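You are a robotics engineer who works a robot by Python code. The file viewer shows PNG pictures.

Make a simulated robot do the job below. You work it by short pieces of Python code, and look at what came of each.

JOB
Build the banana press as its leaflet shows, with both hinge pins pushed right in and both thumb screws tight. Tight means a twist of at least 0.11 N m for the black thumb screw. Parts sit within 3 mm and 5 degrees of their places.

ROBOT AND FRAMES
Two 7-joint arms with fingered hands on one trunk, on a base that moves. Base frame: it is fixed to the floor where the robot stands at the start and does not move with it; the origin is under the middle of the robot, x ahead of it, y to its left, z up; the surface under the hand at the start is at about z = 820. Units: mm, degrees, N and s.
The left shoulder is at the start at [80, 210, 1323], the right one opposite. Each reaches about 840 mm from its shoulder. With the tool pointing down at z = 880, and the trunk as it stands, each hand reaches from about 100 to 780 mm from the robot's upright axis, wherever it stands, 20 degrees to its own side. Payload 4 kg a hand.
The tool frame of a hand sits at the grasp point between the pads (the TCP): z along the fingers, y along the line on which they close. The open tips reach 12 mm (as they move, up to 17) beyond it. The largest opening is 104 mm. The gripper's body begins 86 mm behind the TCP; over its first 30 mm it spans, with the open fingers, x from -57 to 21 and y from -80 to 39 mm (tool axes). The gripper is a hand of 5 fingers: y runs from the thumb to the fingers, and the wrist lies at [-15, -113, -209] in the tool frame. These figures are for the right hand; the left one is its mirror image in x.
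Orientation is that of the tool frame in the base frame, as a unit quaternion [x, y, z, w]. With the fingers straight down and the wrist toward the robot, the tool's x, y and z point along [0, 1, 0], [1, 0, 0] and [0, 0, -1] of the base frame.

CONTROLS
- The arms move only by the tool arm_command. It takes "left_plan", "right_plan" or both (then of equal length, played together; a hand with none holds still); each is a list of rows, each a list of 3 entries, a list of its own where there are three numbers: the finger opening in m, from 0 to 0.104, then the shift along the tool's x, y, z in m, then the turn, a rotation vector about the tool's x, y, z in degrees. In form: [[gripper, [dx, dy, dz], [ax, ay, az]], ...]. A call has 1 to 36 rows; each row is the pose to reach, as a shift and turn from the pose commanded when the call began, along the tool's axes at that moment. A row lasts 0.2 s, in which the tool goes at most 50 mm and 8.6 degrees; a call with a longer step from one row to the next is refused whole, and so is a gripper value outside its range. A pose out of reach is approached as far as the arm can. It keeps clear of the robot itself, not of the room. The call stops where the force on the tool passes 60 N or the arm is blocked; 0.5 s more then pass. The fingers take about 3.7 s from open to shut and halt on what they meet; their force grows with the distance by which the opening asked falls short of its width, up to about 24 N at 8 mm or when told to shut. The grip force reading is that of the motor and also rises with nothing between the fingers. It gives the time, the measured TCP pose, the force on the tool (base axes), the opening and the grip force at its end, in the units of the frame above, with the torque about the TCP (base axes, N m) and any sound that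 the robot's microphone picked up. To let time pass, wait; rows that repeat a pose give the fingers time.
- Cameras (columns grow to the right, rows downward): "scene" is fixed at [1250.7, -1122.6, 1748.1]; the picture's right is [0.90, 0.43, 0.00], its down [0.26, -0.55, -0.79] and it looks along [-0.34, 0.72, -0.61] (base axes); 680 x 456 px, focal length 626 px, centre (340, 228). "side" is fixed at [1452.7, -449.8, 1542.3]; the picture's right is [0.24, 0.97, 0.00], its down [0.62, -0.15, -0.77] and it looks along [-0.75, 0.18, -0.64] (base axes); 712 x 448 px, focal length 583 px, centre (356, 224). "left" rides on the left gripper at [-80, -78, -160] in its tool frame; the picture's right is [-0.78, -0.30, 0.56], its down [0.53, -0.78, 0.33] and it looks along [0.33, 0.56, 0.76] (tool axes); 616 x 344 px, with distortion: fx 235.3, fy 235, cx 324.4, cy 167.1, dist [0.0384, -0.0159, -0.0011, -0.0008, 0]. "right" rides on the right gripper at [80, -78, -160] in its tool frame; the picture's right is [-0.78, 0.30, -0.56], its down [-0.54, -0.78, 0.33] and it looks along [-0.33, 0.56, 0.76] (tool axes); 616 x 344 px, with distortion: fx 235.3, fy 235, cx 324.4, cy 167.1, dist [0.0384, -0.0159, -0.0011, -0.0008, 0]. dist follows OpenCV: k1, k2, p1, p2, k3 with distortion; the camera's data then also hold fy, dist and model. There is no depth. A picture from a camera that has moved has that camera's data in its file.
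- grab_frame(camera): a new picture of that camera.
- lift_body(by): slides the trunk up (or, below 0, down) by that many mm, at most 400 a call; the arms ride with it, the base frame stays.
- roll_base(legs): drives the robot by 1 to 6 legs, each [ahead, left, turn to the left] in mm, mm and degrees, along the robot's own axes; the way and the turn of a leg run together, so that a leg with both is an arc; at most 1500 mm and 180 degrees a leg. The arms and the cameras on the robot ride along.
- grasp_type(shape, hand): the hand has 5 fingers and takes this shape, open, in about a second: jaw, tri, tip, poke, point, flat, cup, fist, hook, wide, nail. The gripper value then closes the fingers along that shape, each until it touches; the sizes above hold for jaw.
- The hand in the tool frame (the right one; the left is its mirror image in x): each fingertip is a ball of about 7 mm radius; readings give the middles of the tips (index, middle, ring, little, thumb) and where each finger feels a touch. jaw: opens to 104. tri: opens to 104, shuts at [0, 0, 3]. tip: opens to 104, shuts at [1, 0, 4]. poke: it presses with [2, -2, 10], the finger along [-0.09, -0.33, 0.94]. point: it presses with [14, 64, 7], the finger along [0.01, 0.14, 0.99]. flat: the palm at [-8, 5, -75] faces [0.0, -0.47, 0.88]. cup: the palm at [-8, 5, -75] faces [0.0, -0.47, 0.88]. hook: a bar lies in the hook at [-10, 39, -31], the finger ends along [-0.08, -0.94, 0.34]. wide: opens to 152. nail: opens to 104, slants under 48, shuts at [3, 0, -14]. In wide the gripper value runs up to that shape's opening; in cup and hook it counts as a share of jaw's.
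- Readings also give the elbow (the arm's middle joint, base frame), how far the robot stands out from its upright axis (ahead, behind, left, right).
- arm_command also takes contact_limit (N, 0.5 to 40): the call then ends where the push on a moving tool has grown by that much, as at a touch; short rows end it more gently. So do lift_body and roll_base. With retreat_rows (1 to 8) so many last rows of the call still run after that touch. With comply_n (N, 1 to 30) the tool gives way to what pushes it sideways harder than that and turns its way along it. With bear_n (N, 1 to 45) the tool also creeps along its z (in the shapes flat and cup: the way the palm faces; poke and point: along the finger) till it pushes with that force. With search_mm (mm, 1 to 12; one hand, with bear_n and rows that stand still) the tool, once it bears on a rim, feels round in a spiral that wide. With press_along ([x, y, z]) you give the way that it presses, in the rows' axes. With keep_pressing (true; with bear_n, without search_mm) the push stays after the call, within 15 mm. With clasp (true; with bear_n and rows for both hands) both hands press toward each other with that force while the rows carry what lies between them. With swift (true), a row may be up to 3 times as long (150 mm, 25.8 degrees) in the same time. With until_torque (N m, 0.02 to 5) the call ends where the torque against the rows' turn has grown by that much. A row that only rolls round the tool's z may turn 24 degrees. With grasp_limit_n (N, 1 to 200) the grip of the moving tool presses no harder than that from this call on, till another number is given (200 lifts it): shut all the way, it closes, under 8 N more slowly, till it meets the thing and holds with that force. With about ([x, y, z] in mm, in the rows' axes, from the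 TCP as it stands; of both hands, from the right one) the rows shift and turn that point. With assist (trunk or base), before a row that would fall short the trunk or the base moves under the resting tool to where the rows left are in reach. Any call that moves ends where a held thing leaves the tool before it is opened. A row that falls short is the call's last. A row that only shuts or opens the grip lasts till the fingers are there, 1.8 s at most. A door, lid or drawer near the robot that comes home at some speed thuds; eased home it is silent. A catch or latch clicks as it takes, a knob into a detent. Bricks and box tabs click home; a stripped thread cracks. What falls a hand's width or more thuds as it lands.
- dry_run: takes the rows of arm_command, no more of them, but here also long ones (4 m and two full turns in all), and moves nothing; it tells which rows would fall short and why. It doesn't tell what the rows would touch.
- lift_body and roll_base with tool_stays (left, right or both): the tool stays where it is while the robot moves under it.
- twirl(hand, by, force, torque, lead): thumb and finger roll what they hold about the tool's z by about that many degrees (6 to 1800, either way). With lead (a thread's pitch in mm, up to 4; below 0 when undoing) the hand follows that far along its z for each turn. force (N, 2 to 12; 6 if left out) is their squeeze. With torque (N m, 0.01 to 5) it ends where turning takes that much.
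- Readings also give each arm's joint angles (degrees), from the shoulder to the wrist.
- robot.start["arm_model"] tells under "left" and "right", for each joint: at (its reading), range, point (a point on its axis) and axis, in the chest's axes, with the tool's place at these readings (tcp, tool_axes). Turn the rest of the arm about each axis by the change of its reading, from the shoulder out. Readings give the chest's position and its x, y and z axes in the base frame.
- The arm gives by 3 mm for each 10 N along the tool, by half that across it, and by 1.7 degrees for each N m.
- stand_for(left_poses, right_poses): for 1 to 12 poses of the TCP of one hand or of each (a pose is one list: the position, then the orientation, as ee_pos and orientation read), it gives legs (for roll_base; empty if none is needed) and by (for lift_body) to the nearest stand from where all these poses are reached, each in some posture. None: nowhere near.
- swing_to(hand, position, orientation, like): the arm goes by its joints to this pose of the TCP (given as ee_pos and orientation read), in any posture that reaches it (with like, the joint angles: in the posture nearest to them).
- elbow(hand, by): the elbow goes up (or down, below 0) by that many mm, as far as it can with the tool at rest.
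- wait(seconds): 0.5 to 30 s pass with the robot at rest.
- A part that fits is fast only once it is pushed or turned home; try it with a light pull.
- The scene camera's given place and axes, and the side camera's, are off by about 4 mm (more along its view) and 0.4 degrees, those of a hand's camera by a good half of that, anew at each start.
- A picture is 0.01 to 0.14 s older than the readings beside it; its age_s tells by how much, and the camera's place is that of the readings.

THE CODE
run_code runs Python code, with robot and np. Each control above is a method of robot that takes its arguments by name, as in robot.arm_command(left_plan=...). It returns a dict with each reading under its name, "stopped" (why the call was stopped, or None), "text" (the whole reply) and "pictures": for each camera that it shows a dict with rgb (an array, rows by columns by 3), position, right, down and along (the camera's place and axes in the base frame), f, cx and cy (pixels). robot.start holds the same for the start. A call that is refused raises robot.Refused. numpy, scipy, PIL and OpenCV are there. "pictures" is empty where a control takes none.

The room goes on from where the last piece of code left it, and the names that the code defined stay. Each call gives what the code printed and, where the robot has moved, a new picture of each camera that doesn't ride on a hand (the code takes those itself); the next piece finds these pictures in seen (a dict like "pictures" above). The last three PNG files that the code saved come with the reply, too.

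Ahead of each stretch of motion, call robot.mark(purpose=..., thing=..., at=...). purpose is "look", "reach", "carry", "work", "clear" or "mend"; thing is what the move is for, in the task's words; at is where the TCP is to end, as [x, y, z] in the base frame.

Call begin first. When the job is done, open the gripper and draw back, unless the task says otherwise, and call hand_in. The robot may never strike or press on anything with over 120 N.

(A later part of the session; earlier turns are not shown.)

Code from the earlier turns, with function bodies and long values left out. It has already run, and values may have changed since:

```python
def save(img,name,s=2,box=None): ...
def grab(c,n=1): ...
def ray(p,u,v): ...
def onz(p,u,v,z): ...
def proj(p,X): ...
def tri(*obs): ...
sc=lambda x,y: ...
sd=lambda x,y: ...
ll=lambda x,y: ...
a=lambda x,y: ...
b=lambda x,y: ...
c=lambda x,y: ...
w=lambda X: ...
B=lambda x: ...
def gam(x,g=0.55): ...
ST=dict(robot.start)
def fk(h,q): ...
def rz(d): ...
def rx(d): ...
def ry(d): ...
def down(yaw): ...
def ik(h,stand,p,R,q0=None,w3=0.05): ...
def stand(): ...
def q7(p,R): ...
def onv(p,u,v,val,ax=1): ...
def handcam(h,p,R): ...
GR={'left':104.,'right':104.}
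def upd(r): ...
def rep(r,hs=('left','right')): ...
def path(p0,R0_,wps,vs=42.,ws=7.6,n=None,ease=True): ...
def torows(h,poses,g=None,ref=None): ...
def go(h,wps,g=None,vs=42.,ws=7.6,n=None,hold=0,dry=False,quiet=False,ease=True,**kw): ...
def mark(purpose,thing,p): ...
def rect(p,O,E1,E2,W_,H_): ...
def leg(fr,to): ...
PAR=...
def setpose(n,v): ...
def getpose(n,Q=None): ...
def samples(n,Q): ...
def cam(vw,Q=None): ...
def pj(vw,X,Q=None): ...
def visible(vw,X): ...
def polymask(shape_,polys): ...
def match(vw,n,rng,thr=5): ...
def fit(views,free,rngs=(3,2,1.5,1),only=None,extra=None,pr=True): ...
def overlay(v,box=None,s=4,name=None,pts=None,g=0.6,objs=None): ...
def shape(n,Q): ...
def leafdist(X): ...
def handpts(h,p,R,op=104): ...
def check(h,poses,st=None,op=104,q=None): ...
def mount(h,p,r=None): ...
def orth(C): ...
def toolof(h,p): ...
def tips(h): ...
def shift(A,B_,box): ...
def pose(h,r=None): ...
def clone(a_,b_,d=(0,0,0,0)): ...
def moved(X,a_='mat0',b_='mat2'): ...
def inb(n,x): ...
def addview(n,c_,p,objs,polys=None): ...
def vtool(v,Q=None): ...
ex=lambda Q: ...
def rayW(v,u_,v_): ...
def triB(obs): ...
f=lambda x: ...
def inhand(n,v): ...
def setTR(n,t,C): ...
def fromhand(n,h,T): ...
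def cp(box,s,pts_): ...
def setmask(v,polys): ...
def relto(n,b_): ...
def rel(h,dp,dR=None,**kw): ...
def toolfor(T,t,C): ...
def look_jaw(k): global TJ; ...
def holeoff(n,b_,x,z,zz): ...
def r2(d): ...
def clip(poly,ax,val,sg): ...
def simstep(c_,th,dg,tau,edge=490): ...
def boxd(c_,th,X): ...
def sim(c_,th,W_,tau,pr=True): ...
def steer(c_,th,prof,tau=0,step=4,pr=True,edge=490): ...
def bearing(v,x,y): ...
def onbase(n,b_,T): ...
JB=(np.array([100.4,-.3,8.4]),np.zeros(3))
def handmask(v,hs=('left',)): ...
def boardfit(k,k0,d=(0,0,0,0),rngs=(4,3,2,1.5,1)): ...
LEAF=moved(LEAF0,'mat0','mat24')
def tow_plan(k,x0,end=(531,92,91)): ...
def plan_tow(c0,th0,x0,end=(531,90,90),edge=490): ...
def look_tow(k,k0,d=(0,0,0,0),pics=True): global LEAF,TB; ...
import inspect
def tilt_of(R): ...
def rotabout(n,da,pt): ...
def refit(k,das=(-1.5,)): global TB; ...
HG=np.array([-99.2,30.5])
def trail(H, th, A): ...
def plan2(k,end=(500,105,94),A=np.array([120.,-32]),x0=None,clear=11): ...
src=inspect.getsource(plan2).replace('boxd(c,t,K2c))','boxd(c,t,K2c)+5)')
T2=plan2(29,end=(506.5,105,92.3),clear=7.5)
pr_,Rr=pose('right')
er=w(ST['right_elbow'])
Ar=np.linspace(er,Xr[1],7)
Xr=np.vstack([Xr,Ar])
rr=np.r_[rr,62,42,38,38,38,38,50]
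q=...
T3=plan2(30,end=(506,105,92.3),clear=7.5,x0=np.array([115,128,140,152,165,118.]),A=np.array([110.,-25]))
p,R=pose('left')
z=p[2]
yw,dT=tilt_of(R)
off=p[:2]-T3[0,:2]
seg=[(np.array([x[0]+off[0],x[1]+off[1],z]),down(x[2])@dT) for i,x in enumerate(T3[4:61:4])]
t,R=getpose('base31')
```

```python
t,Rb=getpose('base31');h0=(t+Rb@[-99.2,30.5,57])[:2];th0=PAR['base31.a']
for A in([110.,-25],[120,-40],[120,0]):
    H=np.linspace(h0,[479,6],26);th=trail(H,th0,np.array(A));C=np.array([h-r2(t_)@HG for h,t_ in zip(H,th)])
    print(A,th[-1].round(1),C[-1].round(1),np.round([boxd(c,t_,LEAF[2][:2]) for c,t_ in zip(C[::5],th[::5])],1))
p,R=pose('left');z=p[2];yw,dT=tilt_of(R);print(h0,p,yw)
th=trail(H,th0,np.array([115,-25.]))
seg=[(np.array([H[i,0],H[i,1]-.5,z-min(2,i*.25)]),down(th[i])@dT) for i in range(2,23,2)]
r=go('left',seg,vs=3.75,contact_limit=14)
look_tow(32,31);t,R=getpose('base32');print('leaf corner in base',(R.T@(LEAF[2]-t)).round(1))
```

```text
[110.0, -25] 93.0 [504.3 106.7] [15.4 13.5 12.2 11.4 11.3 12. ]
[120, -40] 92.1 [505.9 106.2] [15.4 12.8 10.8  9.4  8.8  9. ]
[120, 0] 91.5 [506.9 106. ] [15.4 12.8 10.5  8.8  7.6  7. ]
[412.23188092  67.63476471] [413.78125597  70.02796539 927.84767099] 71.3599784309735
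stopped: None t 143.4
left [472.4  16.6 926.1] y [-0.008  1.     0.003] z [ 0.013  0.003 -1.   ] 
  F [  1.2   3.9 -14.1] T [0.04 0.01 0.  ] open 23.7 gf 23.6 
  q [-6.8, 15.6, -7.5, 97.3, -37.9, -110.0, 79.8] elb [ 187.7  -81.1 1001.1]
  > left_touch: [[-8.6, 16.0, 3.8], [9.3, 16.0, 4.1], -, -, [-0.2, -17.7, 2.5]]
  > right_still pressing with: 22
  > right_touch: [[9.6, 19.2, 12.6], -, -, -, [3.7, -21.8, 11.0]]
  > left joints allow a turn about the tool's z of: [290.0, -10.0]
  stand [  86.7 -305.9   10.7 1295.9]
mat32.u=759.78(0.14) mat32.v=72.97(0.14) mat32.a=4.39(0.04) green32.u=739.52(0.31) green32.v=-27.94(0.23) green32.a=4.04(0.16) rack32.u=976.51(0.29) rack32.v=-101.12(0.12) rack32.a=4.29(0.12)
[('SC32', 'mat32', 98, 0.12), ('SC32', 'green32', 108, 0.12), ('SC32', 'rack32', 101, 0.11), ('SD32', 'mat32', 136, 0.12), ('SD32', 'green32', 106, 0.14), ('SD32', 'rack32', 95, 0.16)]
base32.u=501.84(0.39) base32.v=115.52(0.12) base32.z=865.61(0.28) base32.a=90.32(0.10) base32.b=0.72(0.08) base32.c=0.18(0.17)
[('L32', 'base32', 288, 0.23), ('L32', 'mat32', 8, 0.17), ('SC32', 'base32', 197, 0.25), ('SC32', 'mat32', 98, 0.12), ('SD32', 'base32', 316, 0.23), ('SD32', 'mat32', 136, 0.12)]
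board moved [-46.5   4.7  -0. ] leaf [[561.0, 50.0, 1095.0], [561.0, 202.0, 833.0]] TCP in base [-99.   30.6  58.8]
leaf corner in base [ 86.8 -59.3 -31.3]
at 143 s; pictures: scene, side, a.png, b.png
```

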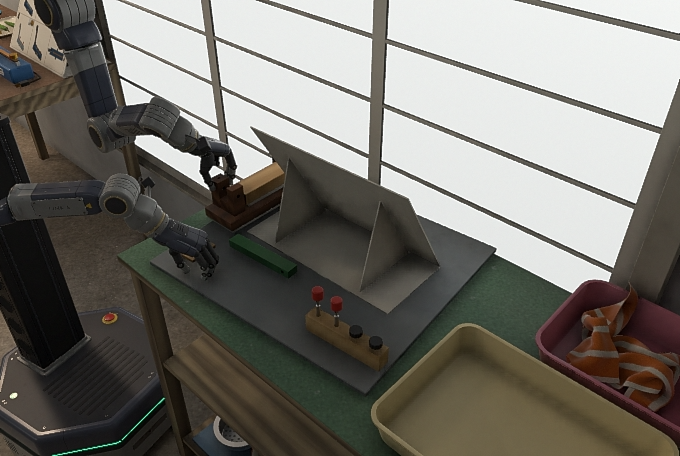

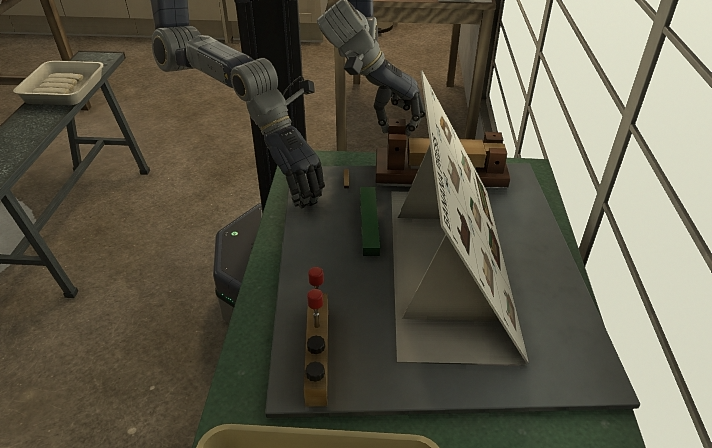

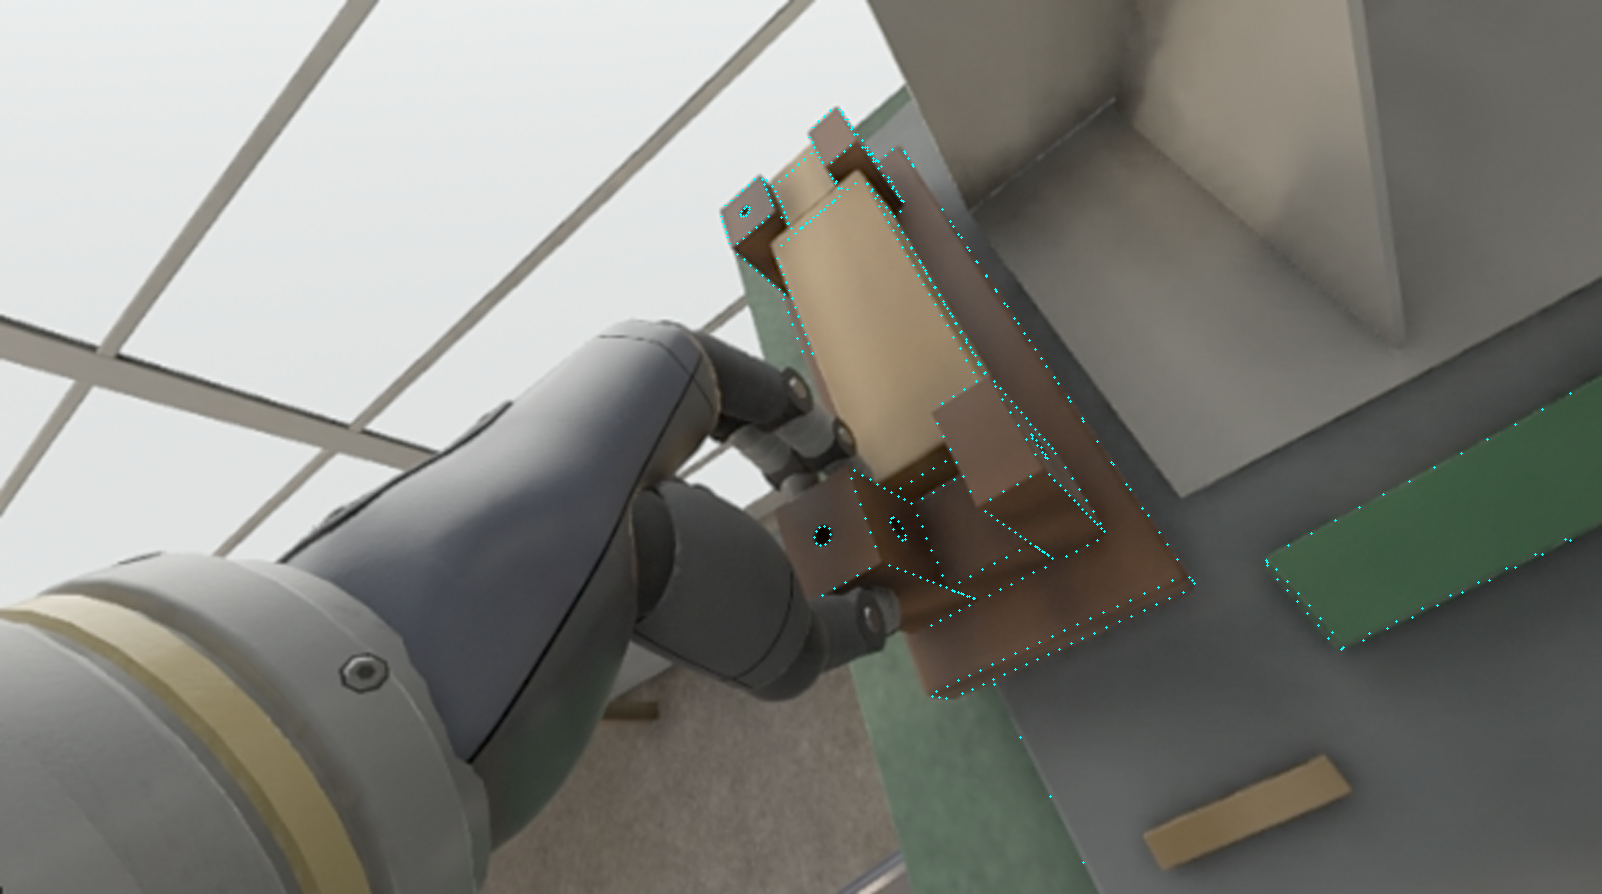

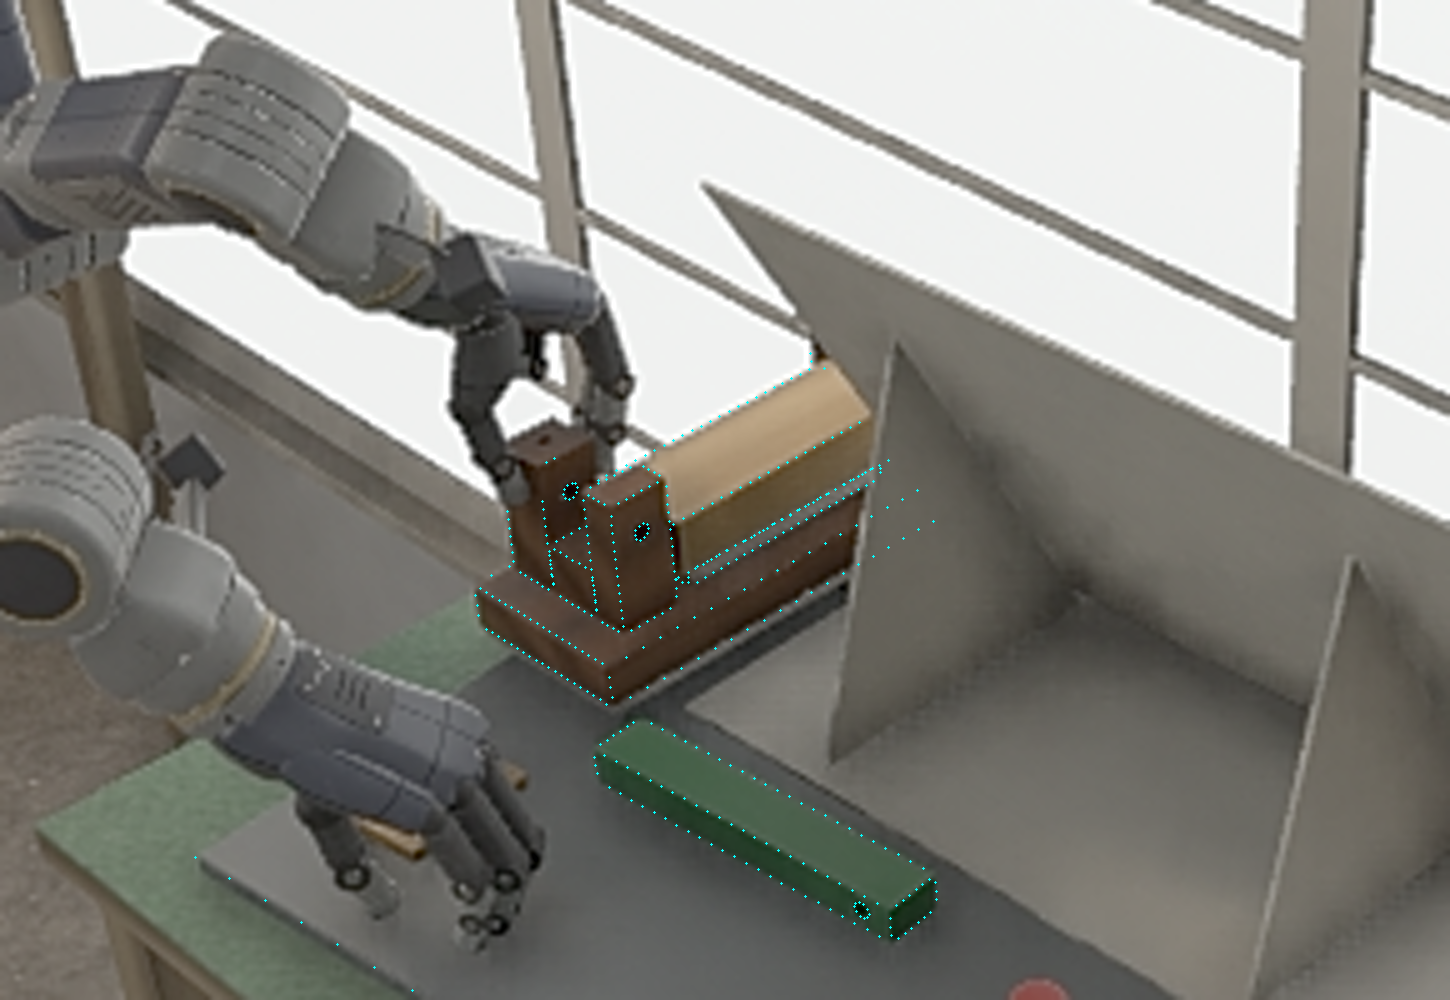

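```python
p,R=pose('left');z=p[2];yw,dT=tilt_of(R)
mark('carry','base of the banana press',p+[7.5,-6,-4])
seg=[(p+[4,-3.5,0],down(yw+1)@dT),(p+[7.3,-6,-.5],down(yw+1.9)@dT),(p+[7.5,-6,-4],down(yw+2)),(p+[7.5,-5.5,-9.5],down(yw+2))]
r=go('left',seg,vs=3.2,hold=2)
```

```text
stopped: None t 145.5
left [480.7  11.4 922.2] y [-0.045  0.999  0.   ] z [ 0.006  0.    -1.   ] 
  F [-0.1  2.6  3.4] T [0.08 0.   0.04] open 24.2 gf 24.3 
  q [-7.9, 18.0, -7.2, 93.4, -37.4, -111.0, 82.6] elb [ 202.1  -82.2 1005.8]
  > left_mean force: [-0.28, 1.82, 1.52]
  > left_touch: [[-9.0, 16.5, 4.3], [8.9, 16.2, 3.8], -, -, [0.3, -18.3, 3.2]]
  > right_mean force: [-0.91, -0.11, 21.3]
  > right_still pressing with: 22
  > right_touch: [[9.6, 18.7, 11.8], -, -, -, [3.6, -21.0, 11.7]]
  > left joints allow a turn about the tool's z of: [290.0, -10.0]
  stand [  86.6 -305.9   10.7 1296.2]
at 146 s; pictures: scene, side
```

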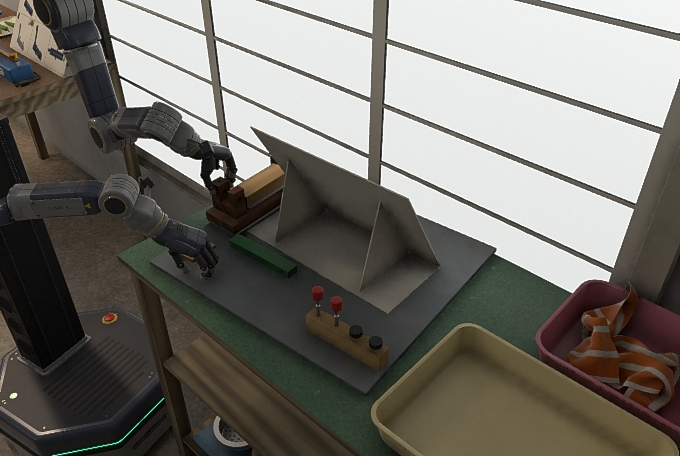

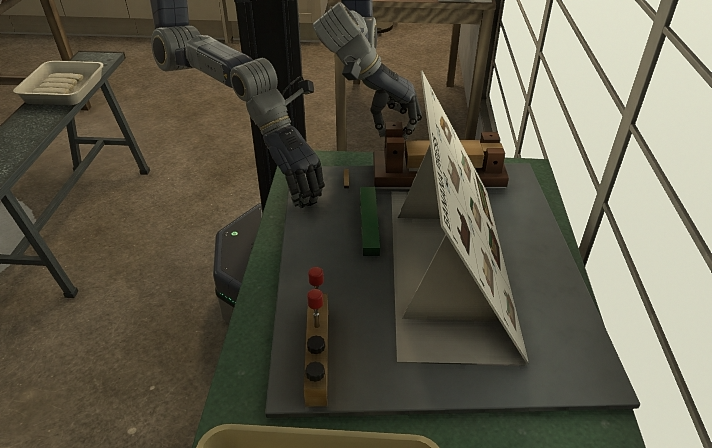

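```python
look_tow(33,32,pics=False);t,R=getpose('base33');print('leaf corner in base',(R.T@(LEAF[2]-t)).round(1))
print('JB',JB)
fit(['L33','SC33','SD33'],['jaw33:uvza'],rngs=(4,3,2,1.5,1),only=['jaw33'])
print(relto('jaw33','base33'));print(holeoff('jaw33','base33',100,'zl','jz'))
overlay('L33',(240,20,500,280),5,'a.png');overlay('SD33',(360,110,520,200),9,'b.png');overlay('SC33',(195,150,295,240),10,'c.png')
print({k:round(v,1) for k,v in PAR.items() if '.' not in k})
```

```text
mat33.u=759.80(0.14) mat33.v=72.97(0.14) mat33.a=4.40(0.04) green33.u=739.51(0.31) green33.v=-27.96(0.23) green33.a=4.06(0.15) rack33.u=976.63(0.28) rack33.v=-101.08(0.12) rack33.a=4.29(0.12)
[('SC33', 'mat33', 100, 0.12), ('SC33', 'green33', 105, 0.12), ('SC33', 'rack33', 102, 0.11), ('SD33', 'mat33', 138, 0.12), ('SD33', 'green33', 106, 0.13), ('SD33', 'rack33', 94, 0.15)]
base33.u=505.77(0.39) base33.v=110.85(0.14) base33.z=864.20(0.29) base33.a=92.85(0.10) base33.b=0.17(0.08) base33.c=-0.04(0.17)
[('L33', 'base33', 301, 0.26), ('L33', 'mat33', 6, 0.04), ('SC33', 'base33', 201, 0.24), ('SC33', 'mat33', 100, 0.12), ('SD33', 'base33', 288, 0.22), ('SD33', 'mat33', 138, 0.12)]
board moved [-46.5   4.7  -0. ] leaf [[562.0, 50.0, 1095.0], [561.0, 202.0, 833.0]] TCP in base [-98.5  30.5  57.4]
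leaf corner in base [ 88.7 -59.2 -31. ]
JB (array([100.4,  -0.3,   8.4]), array([0., 0., 0.]))
jaw33.u=500.03(0.24) jaw33.v=217.45(0.20) jaw33.z=872.75(0.21) jaw33.a=93.61(0.13)
[('L33', 'jaw33', 100, 0.27), ('SC33', 'jaw33', 73, 0.13), ('SD33', 'jaw33', 100, 0.14)]
(array([106.73,   0.42,   8.87]), array([ 0.76, -0.  , -0.  ]))
[6.73 0.43 0.55]
{'bL': 128.8, 'bW': 49.3, 'bT': 23.9, 'px': 100.0, 'pl': 16.8, 'gap': 15.8, 'thin': 35.1, 'thick': 45.4, 'hl': 48.3, 'ht': 72.2, 'hb': 27.6, 'zl': 26.3, 'zt': 50.4, 'sy': 31.2, 'hr': 4.2, 'plL': 65.1, 'plW': 28.0, 'plT': 7.9, 'plH': 51.8, 'plr': 4.1, 'jL': 181.8, 'jS': 28.9, 'jE': 13.9, 'jW': 27.7, 'jw': 15.0, 'jH': 30.8, 'jz': 18.0, 'gL': 164.6, 'gE': 16.9, 'gW': 15.0, 'gH': 19.1, 'gz': 10.1, 'rL': 87.7, 'rW': 15.1, 'rH': 39.9, 'mL': 299.7, 'mW': 260.1, 'mT': -0.0, 'bL2': 138.5, 'jh': 31.2, 'jb': 4.0}
at 146 s; pictures: a.png, b.png, c.png
```

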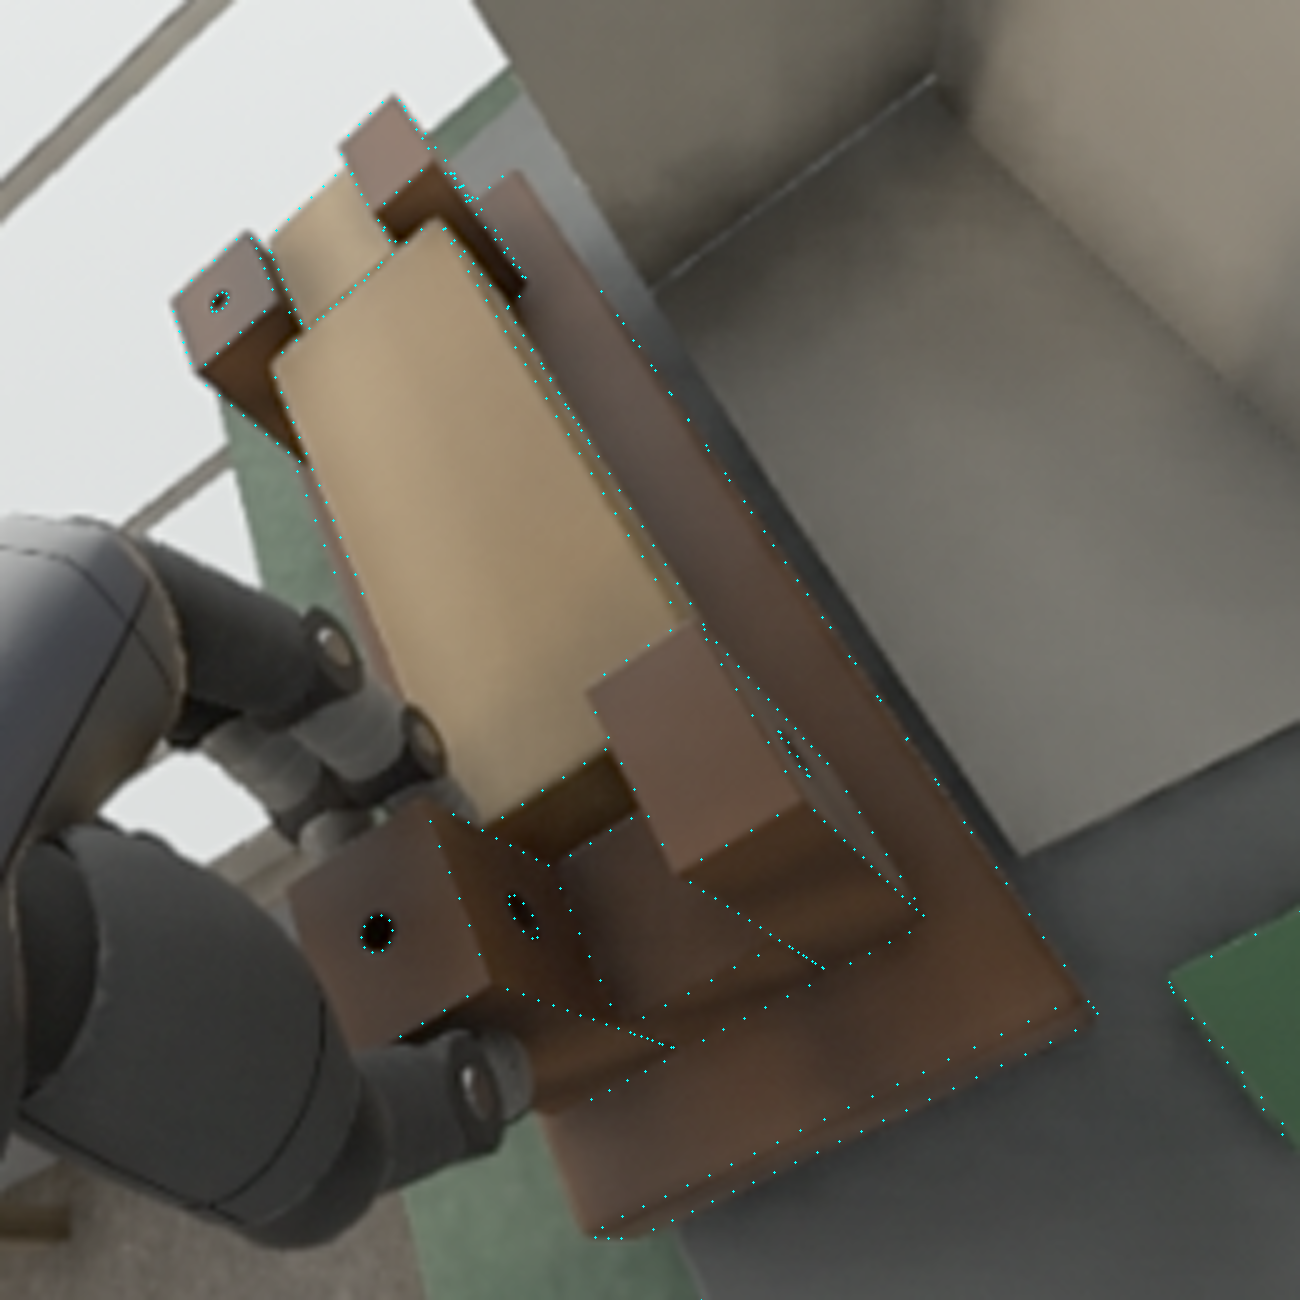

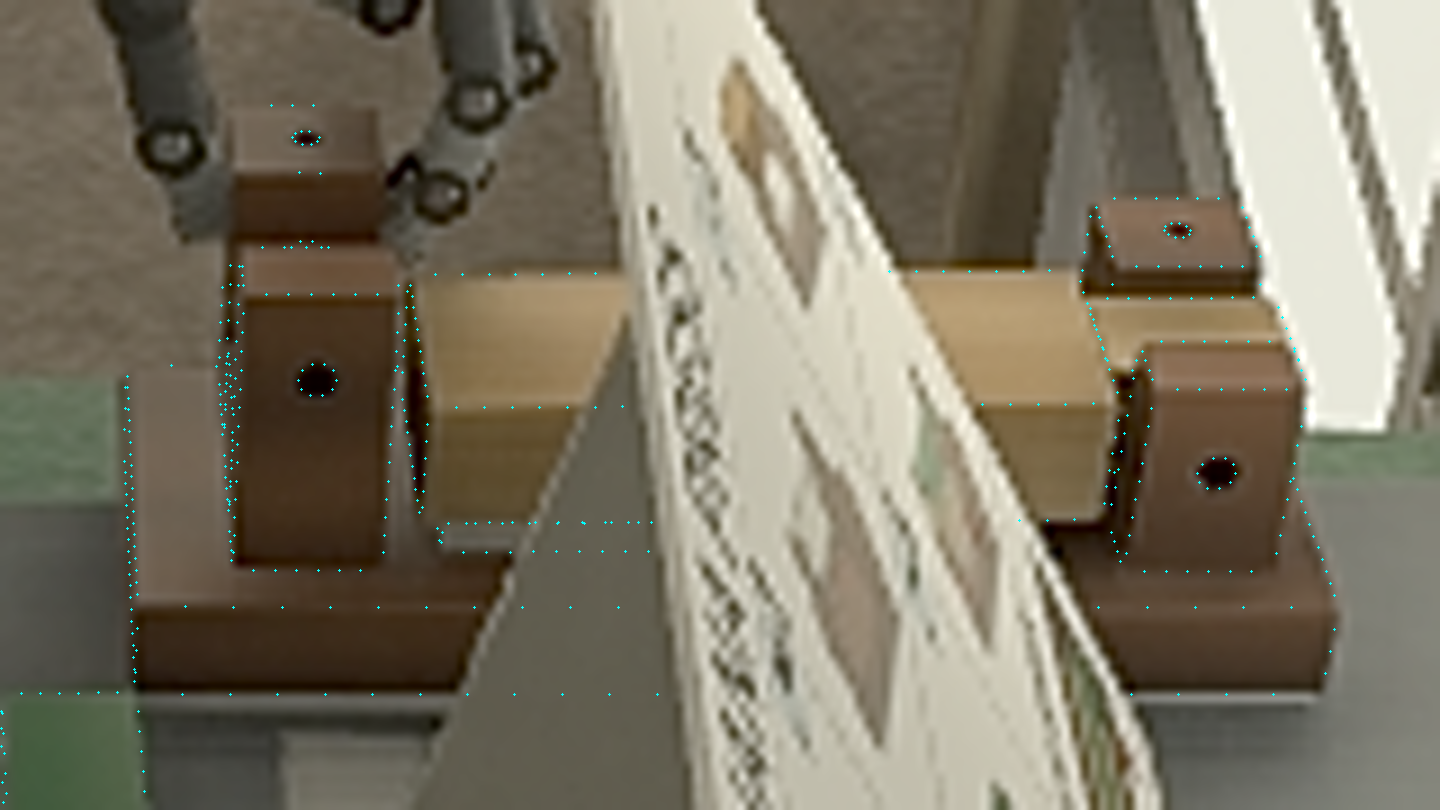

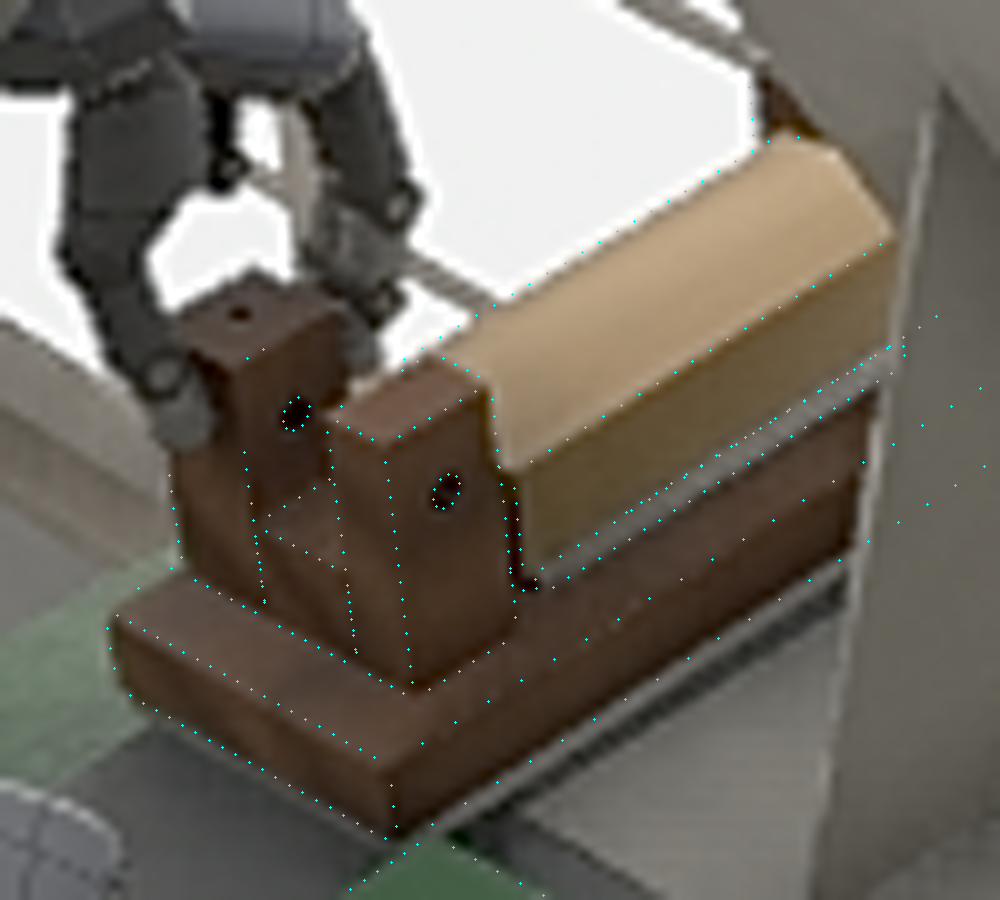

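```python
JB33=relto('jaw33','base33')
def both(pl,gl,pr,gr,**kw):
    n=max(len(pl),len(pr));pad=lambda a:list(a)+[a[-1]]*(n-len(a))
    gl=[gl]*len(pl) if np.isscalar(gl) else gl;gr=[gr]*len(pr) if np.isscalar(gr) else gr
    r=upd(robot.arm_command(left_plan=torows('left',pad(pl),pad(gl)),right_plan=torows('right',pad(pr),pad(gr)),**kw));GR['left']=gl[-1];GR['right']=gr[-1];rep(r);return r
p,R=pose('left');pr_,Rr=pose('right');ab=PAR['base33.a']
pj_=inb('base33',(-32,0,31))
wl=[(p+[0,0,36],R),(p+[8,22,42],down(62)),(pj_+[-3,-5,58],down(ab+12)),(pj_+[0,0,28],down(ab))]
pl=path(p,R,wl,vs=22)
check('left',pl[::3]+[(pj_,down(ab))],op=70)
wr=[(pr_+[0,0,45],Rr),(pr_+[-10,-70,100],down(38)),(np.array([503,-461,1000.]),down(11))]
prr=path(pr_,Rr,wr,vs=36,n=len(pl));print(len(pl),len(prr))
print(robot.dry_run(left_plan=torows('left',pl),right_plan=torows('right',prr))['text'])
```

```text
[481.  11. 932.] [  -9.   18.   -6.   95.  -38. -112.   81.] 0.0 elb [ 202.  -80. 1005.] leaf hand/arm 72.0 165.0 maxv 73.0 minz 921.0 943.0
[482.  16. 962.] [  -7.   18.   -6.  102.  -38. -110.   67.] 0.0 elb [ 200.  -78. 1005.] leaf hand/arm 58.0 176.0 maxv 80.0 minz 951.0 943.0
[490.  36. 964.] [ -2.  14.  -4. 107. -31. -99.  49.] 0.0 elb [ 181.  -75. 1001.] leaf hand/arm 35.0 177.0 maxv 108.0 minz 953.0 939.0
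[498.  58. 961.] [  -4.   22.   -2.   96.  -38. -108.   66.] 0.0 elb [ 221.  -73. 1011.] leaf hand/arm 38.0 136.0 maxv 119.0 minz 950.0 949.0
[505.  76. 949.] [  -4.   27.    1.   86.  -40. -111.   79.] 0.0 elb [ 247.  -71. 1021.] leaf hand/arm 13.0 100.0 maxv 137.0 minz 938.0 959.0
[507.  79. 895.] [ -3.  21.   0.  84. -37. -99.  77.] 0.0 elb [ 215.  -73. 1009.] leaf hand/arm 31.0 106.0 maxv 140.0 minz 884.0 947.0
15 15
every row is in reach
left fingertips at the last pose, as now bent (base frame): [[523.0, -53.0, 913.0], [505.0, -48.0, 913.0], [484.0, -69.0, 983.0], [472.0, -67.0, 987.0], [504.0, -92.0, 914.0]]
right fingertips at the last pose, as now bent (base frame): [[369.0, -581.0, 987.0], [370.0, -598.0, 988.0], [369.0, -614.0, 991.0], [369.0, -629.0, 1003.0], [330.0, -583.0, 989.0]]
at 146 s; pictures: scene, side
```

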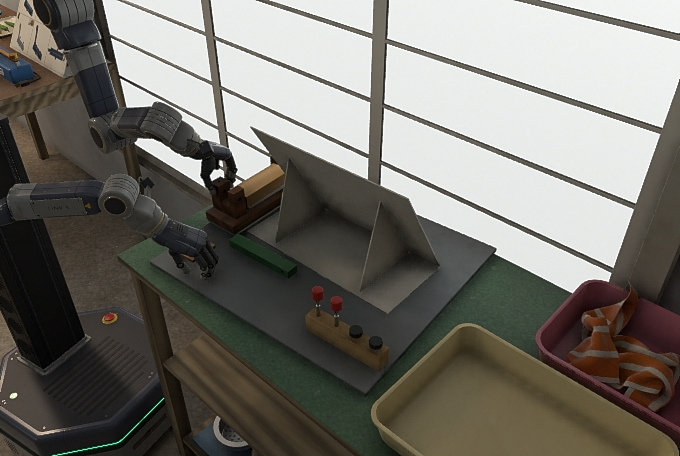

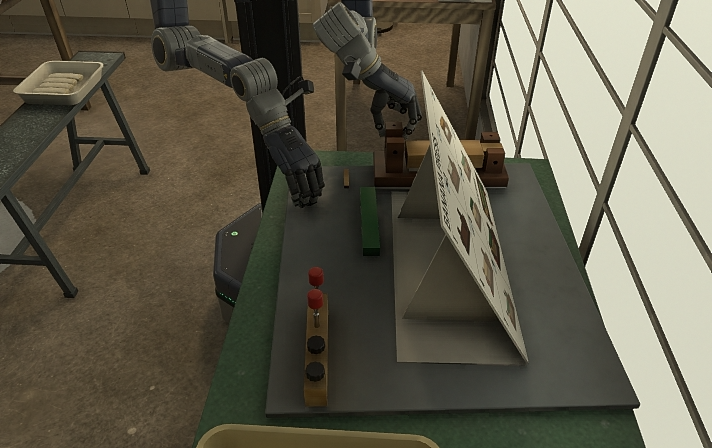

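```python
yj=ab-90;pj_=inb('base33',(-40,0,31))
wl=[(p+[0,0,36],R),(p+[6,18,42],down(62)),(pj_+[-5,-5,56],down(yj+10)),(pj_+[0,0,28],down(yj))]
pl=path(p,R,wl,vs=22)
check('left',pl[::3]+[(pj_,down(yj))],op=70)
prr=path(pr_,Rr,wr,vs=36,n=len(pl));print(len(pl),len(prr))
txt=robot.dry_run(left_plan=torows('left',pl),right_plan=torows('right',prr))['text'];print(txt[:40])
cl=min((leafdist(X)-rad).min() for X,rad in [handpts('left',*x,70) for x in pl]);print(cl)
if txt.startswith('every row') and cl>10:
    mark('clear','base of the banana press',p+[0,0,36])
    go('left',[(p,R)],g=44,quiet=True);print(ST['left_opening'])
    mark('mend','wooden jaw',pj_)
    both(pl,[44,44,44]+[70]*(len(pl)-3),prr,30)
```

```text
[481.  11. 931.] [  -9.   18.   -6.   95.  -38. -112.   81.] 0.0 elb [ 202.  -80. 1005.] leaf hand/arm 73.0 165.0 maxv 73.0 minz 920.0 943.0
[482.  15. 962.] [  -7.   18.   -6.  102.  -38. -111.   68.] 0.0 elb [ 200.  -78. 1005.] leaf hand/arm 59.0 177.0 maxv 79.0 minz 951.0 943.0
[487.  30. 964.] [ -2.  13.  -4. 109. -29. -98.  46.] 0.0 elb [ 173.  -76. 1000.] leaf hand/arm 38.0 184.0 maxv 105.0 minz 953.0 938.0
[493.  47. 962.] [  5.  10.  -1. 111. -14. -87.  21.] 0.0 elb [158. -76. 998.] leaf hand/arm 24.0 185.0 maxv 123.0 minz 951.0 936.0
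[501.  63. 954.] [ 13.  11.   3. 108.   5. -83.  -8.] 0.0 elb [163. -70. 998.] leaf hand/arm 15.0 178.0 maxv 132.0 minz 943.0 936.0
[508.  71. 923.] [ 18.  12.   4. 100.  17. -80. -28.] 0.0 elb [167. -65. 999.] leaf hand/arm -4.0 168.0 maxv 132.0 minz 912.0 937.0
[508.  71. 895.] [ 18.  10.   3.  97.  17. -74. -29.] 0.0 elb [156. -70. 998.] leaf hand/arm 5.0 169.0 maxv 132.0 minz 884.0 936.0
16 16
every row is in reach
left fingertips at
-3.554201993705048
at 146 s; pictures: scene, side
```

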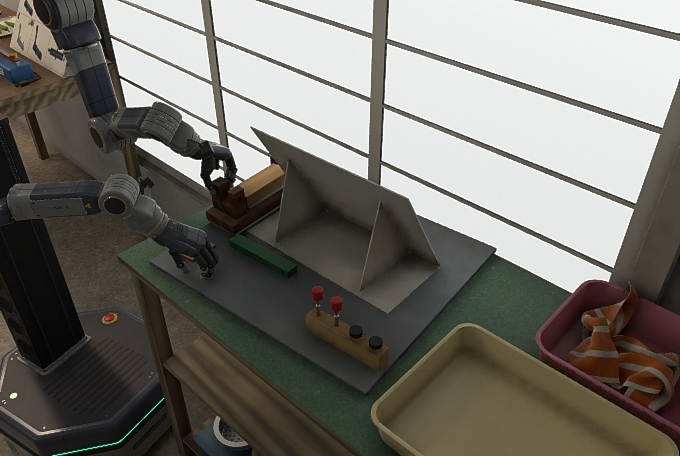

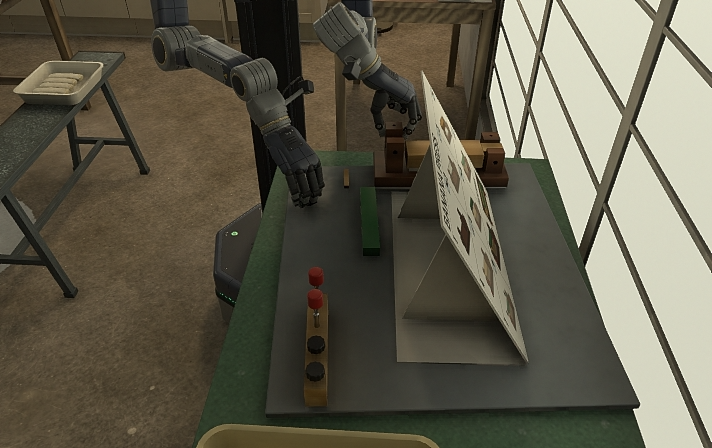

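```python
print(ST['left_fingertips'])
SHAPE={'left':'tri','right':'jaw'}
def handpts(h,p,R,op=104):
    s=1 if h=='right' else -1;o=op/2+7
    L_=[([80,-78,-160],25),([-15,-113,-209],50),([-15,-75,-160],42),([-15,-45,-120],40),([-18,0,-95],38),([5,30,-80],18),([-42,25,-80],18),([8,o*.5+28,-42],12),([-45,o*.5+25,-50],12),([6,o,3],8),([-28,o,0],8),([-43,o,-17],8),([0,-o,2],8),([0,-o*.5-26,-35],12),([0,-40,-75],20)]
    if SHAPE[h]!='jaw': L_[8]=([-45,20,-48],12);L_[10]=([-10,o,3],8);L_[11]=([-12,o*.5+28,-42],12)
    return np.array([R@(np.array(x)*[s,1,1])+p for x,_ in L_]),np.array([r_ for _,r_ in L_])
cl=min((leafdist(X)-rad).min() for X,rad in [handpts('left',*x,70) for x in pl]);print(cl)
if cl>10:
    mark('clear','base of the banana press',p+[0,0,36])
    go('left',[(p,R)],g=44,quiet=True);print(ST['left_opening'],ST['left_fingertips'])
    if ST['left_fingertips'][3][2]<-55:
        mark('mend','wooden jaw',pj_)
        both(pl,[44,44,44]+[70]*(len(pl)-3),prr,30);print(ST['left_fingertips'])
```

```text
[[-9.2, 20.1, 3.4], [9.4, 19.6, 3.5], [25.1, -5.2, -65.5], [36.8, -5.7, -69.5], [0.2, -22.9, 3.6]]
9.436236805932943
at 146 s; pictures: none, as the robot has not moved
```

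```python
Rj=ry(-4)@down(yj);print(Rj[:,2])
pj_=inb('base33',(-40,0,30))
wl=[(p+[0,0,36],R),(p+[6,18,42],down(62)),(pj_+[-6,-5,56],ry(-4)@down(yj+10)),(pj_+[0,0,28],Rj)]
pl=path(p,R,wl,vs=22);prr=path(pr_,Rr,wr,vs=36,n=len(pl))
cl=min((leafdist(X)-rad).min() for X,rad in [handpts('left',*x,70) for x in pl]);print(cl)
if cl>10:
    mark('clear','base of the banana press',p+[0,0,36])
    go('left',[(p,R)],g=44,quiet=True);print(ST['left_opening'],ST['left_fingertips'])
    if ST['left_fingertips'][3][2]<-55:
        mark('mend','wooden jaw',pj_)
        both(pl,[44,44,44]+[70]*(len(pl)-3),prr,30);print(ST['left_fingertips'])
```

```text
[ 0.06975647  0.         -0.99756405]
10.716482898448938
43.6 [[-9.0, 28.8, 4.4], [7.2, 29.3, 4.7], [25.9, -7.6, -55.4], [37.0, -9.3, -61.6], [0.7, -30.0, 3.5]]
stopped: None t 153.4
left [508.8  69.2 914.1] y [0.996 0.053 0.066] z [ 0.066 -0.004 -0.998] 
  F [ 0.3 -0.4 -0.1] T [0.01 0.02 0.02] open 69.9 gf 0.3 
  q [19.2, 9.1, 3.3, 100.8, 19.8, -74.2, -29.3] elb [153.  -72.3 997.4]
right [ 501.8 -459.6  990.2] y [ 0.982  0.188 -0.014] z [-0.012 -0.01  -1.   ] 
  F [ 0.3 -0.   0.9] T [-0.02  0.04  0.  ] open 30.6 gf 0.2 
  q [15.5, -1.5, -5.8, 130.9, 5.3, -93.5, -7.9] elb [ 176.2 -497.1  994.9]
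  > left joints allow a turn about the tool's z of: [180.0, -210.0]
  > right joints allow a turn about the tool's z of: [60.0, -230.0]
  stand [  86.7 -305.9   10.7 1296.6]
[[-8.5, 42.0, 3.6], [8.6, 42.0, 3.6], [25.9, -7.6, -55.4], [37.0, -9.3, -61.6], [-0.3, -42.4, 2.7]]
at 153 s; pictures: scene, side
```

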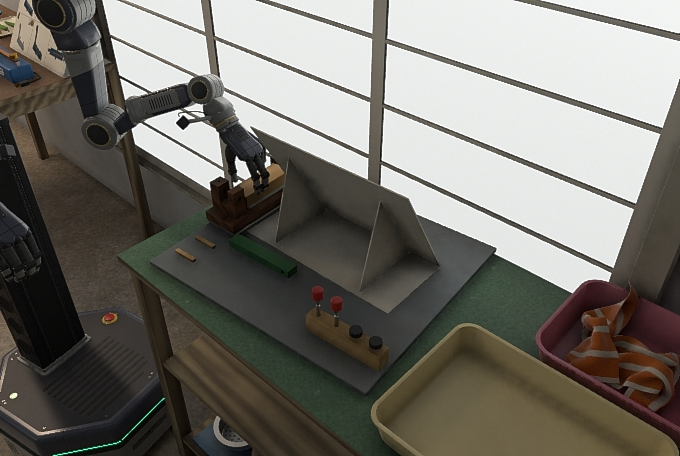

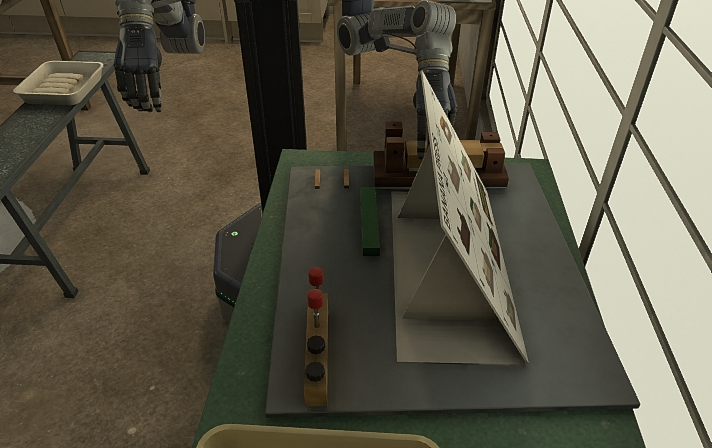

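```python
def look(k,k0,parts=('jaw','plate'),fixed=True,n=6,h='left',extra=()):
    b_=f'base{k}';clone(f'base{k0}',b_)
    for x in parts: clone(f'{x}{k0}',f'{x}{k}')
    o=[b_]+[f'{x}{k}' for x in parts]+list(extra);vs=[f'L{k}']
    addview(f'L{k}',h,grab(h,n),o)
    if fixed:
        addview(f'SC{k}','scene',grab('scene',8),o);addview(f'SD{k}','side',grab('side',8),o);handmask(f'SC{k}',('left','right'));handmask(f'SD{k}',('left','right'));vs+=[f'SC{k}',f'SD{k}']
    return vs
vs=look(34,33)
fit(vs,['base34:uvzabc','jaw34:uvza','L34:uvzabc'],rngs=(3,2,1.5,1),only=['base34','jaw34'])
print(relto('jaw34','base34'))
overlay('L34',None,2.6,'a.png');overlay('SD34',(360,110,520,200),9,'b.png')
```

```text
base34.u=505.11(0.39) base34.v=110.95(0.12) base34.z=864.16(0.27) base34.a=92.63(0.10) base34.b=0.05(0.08) base34.c=0.12(0.15) jaw34.u=499.91(0.53) jaw34.v=217.61(0.19) jaw34.z=872.73(0.33) jaw34.a=93.53(0.18)
[('L34', 'base34', 289, 0.22), ('L34', 'jaw34', 53, 0.27), ('SC34', 'base34', 252, 0.14), ('SC34', 'jaw34', 52, 0.14), ('SD34', 'base34', 351, 0.23), ('SD34', 'jaw34', 94, 0.15)]
(array([106.78,   0.32,   8.67]), array([ 0.9 ,  0.12, -0.15]))
at 153 s; pictures: a.png, b.png
```

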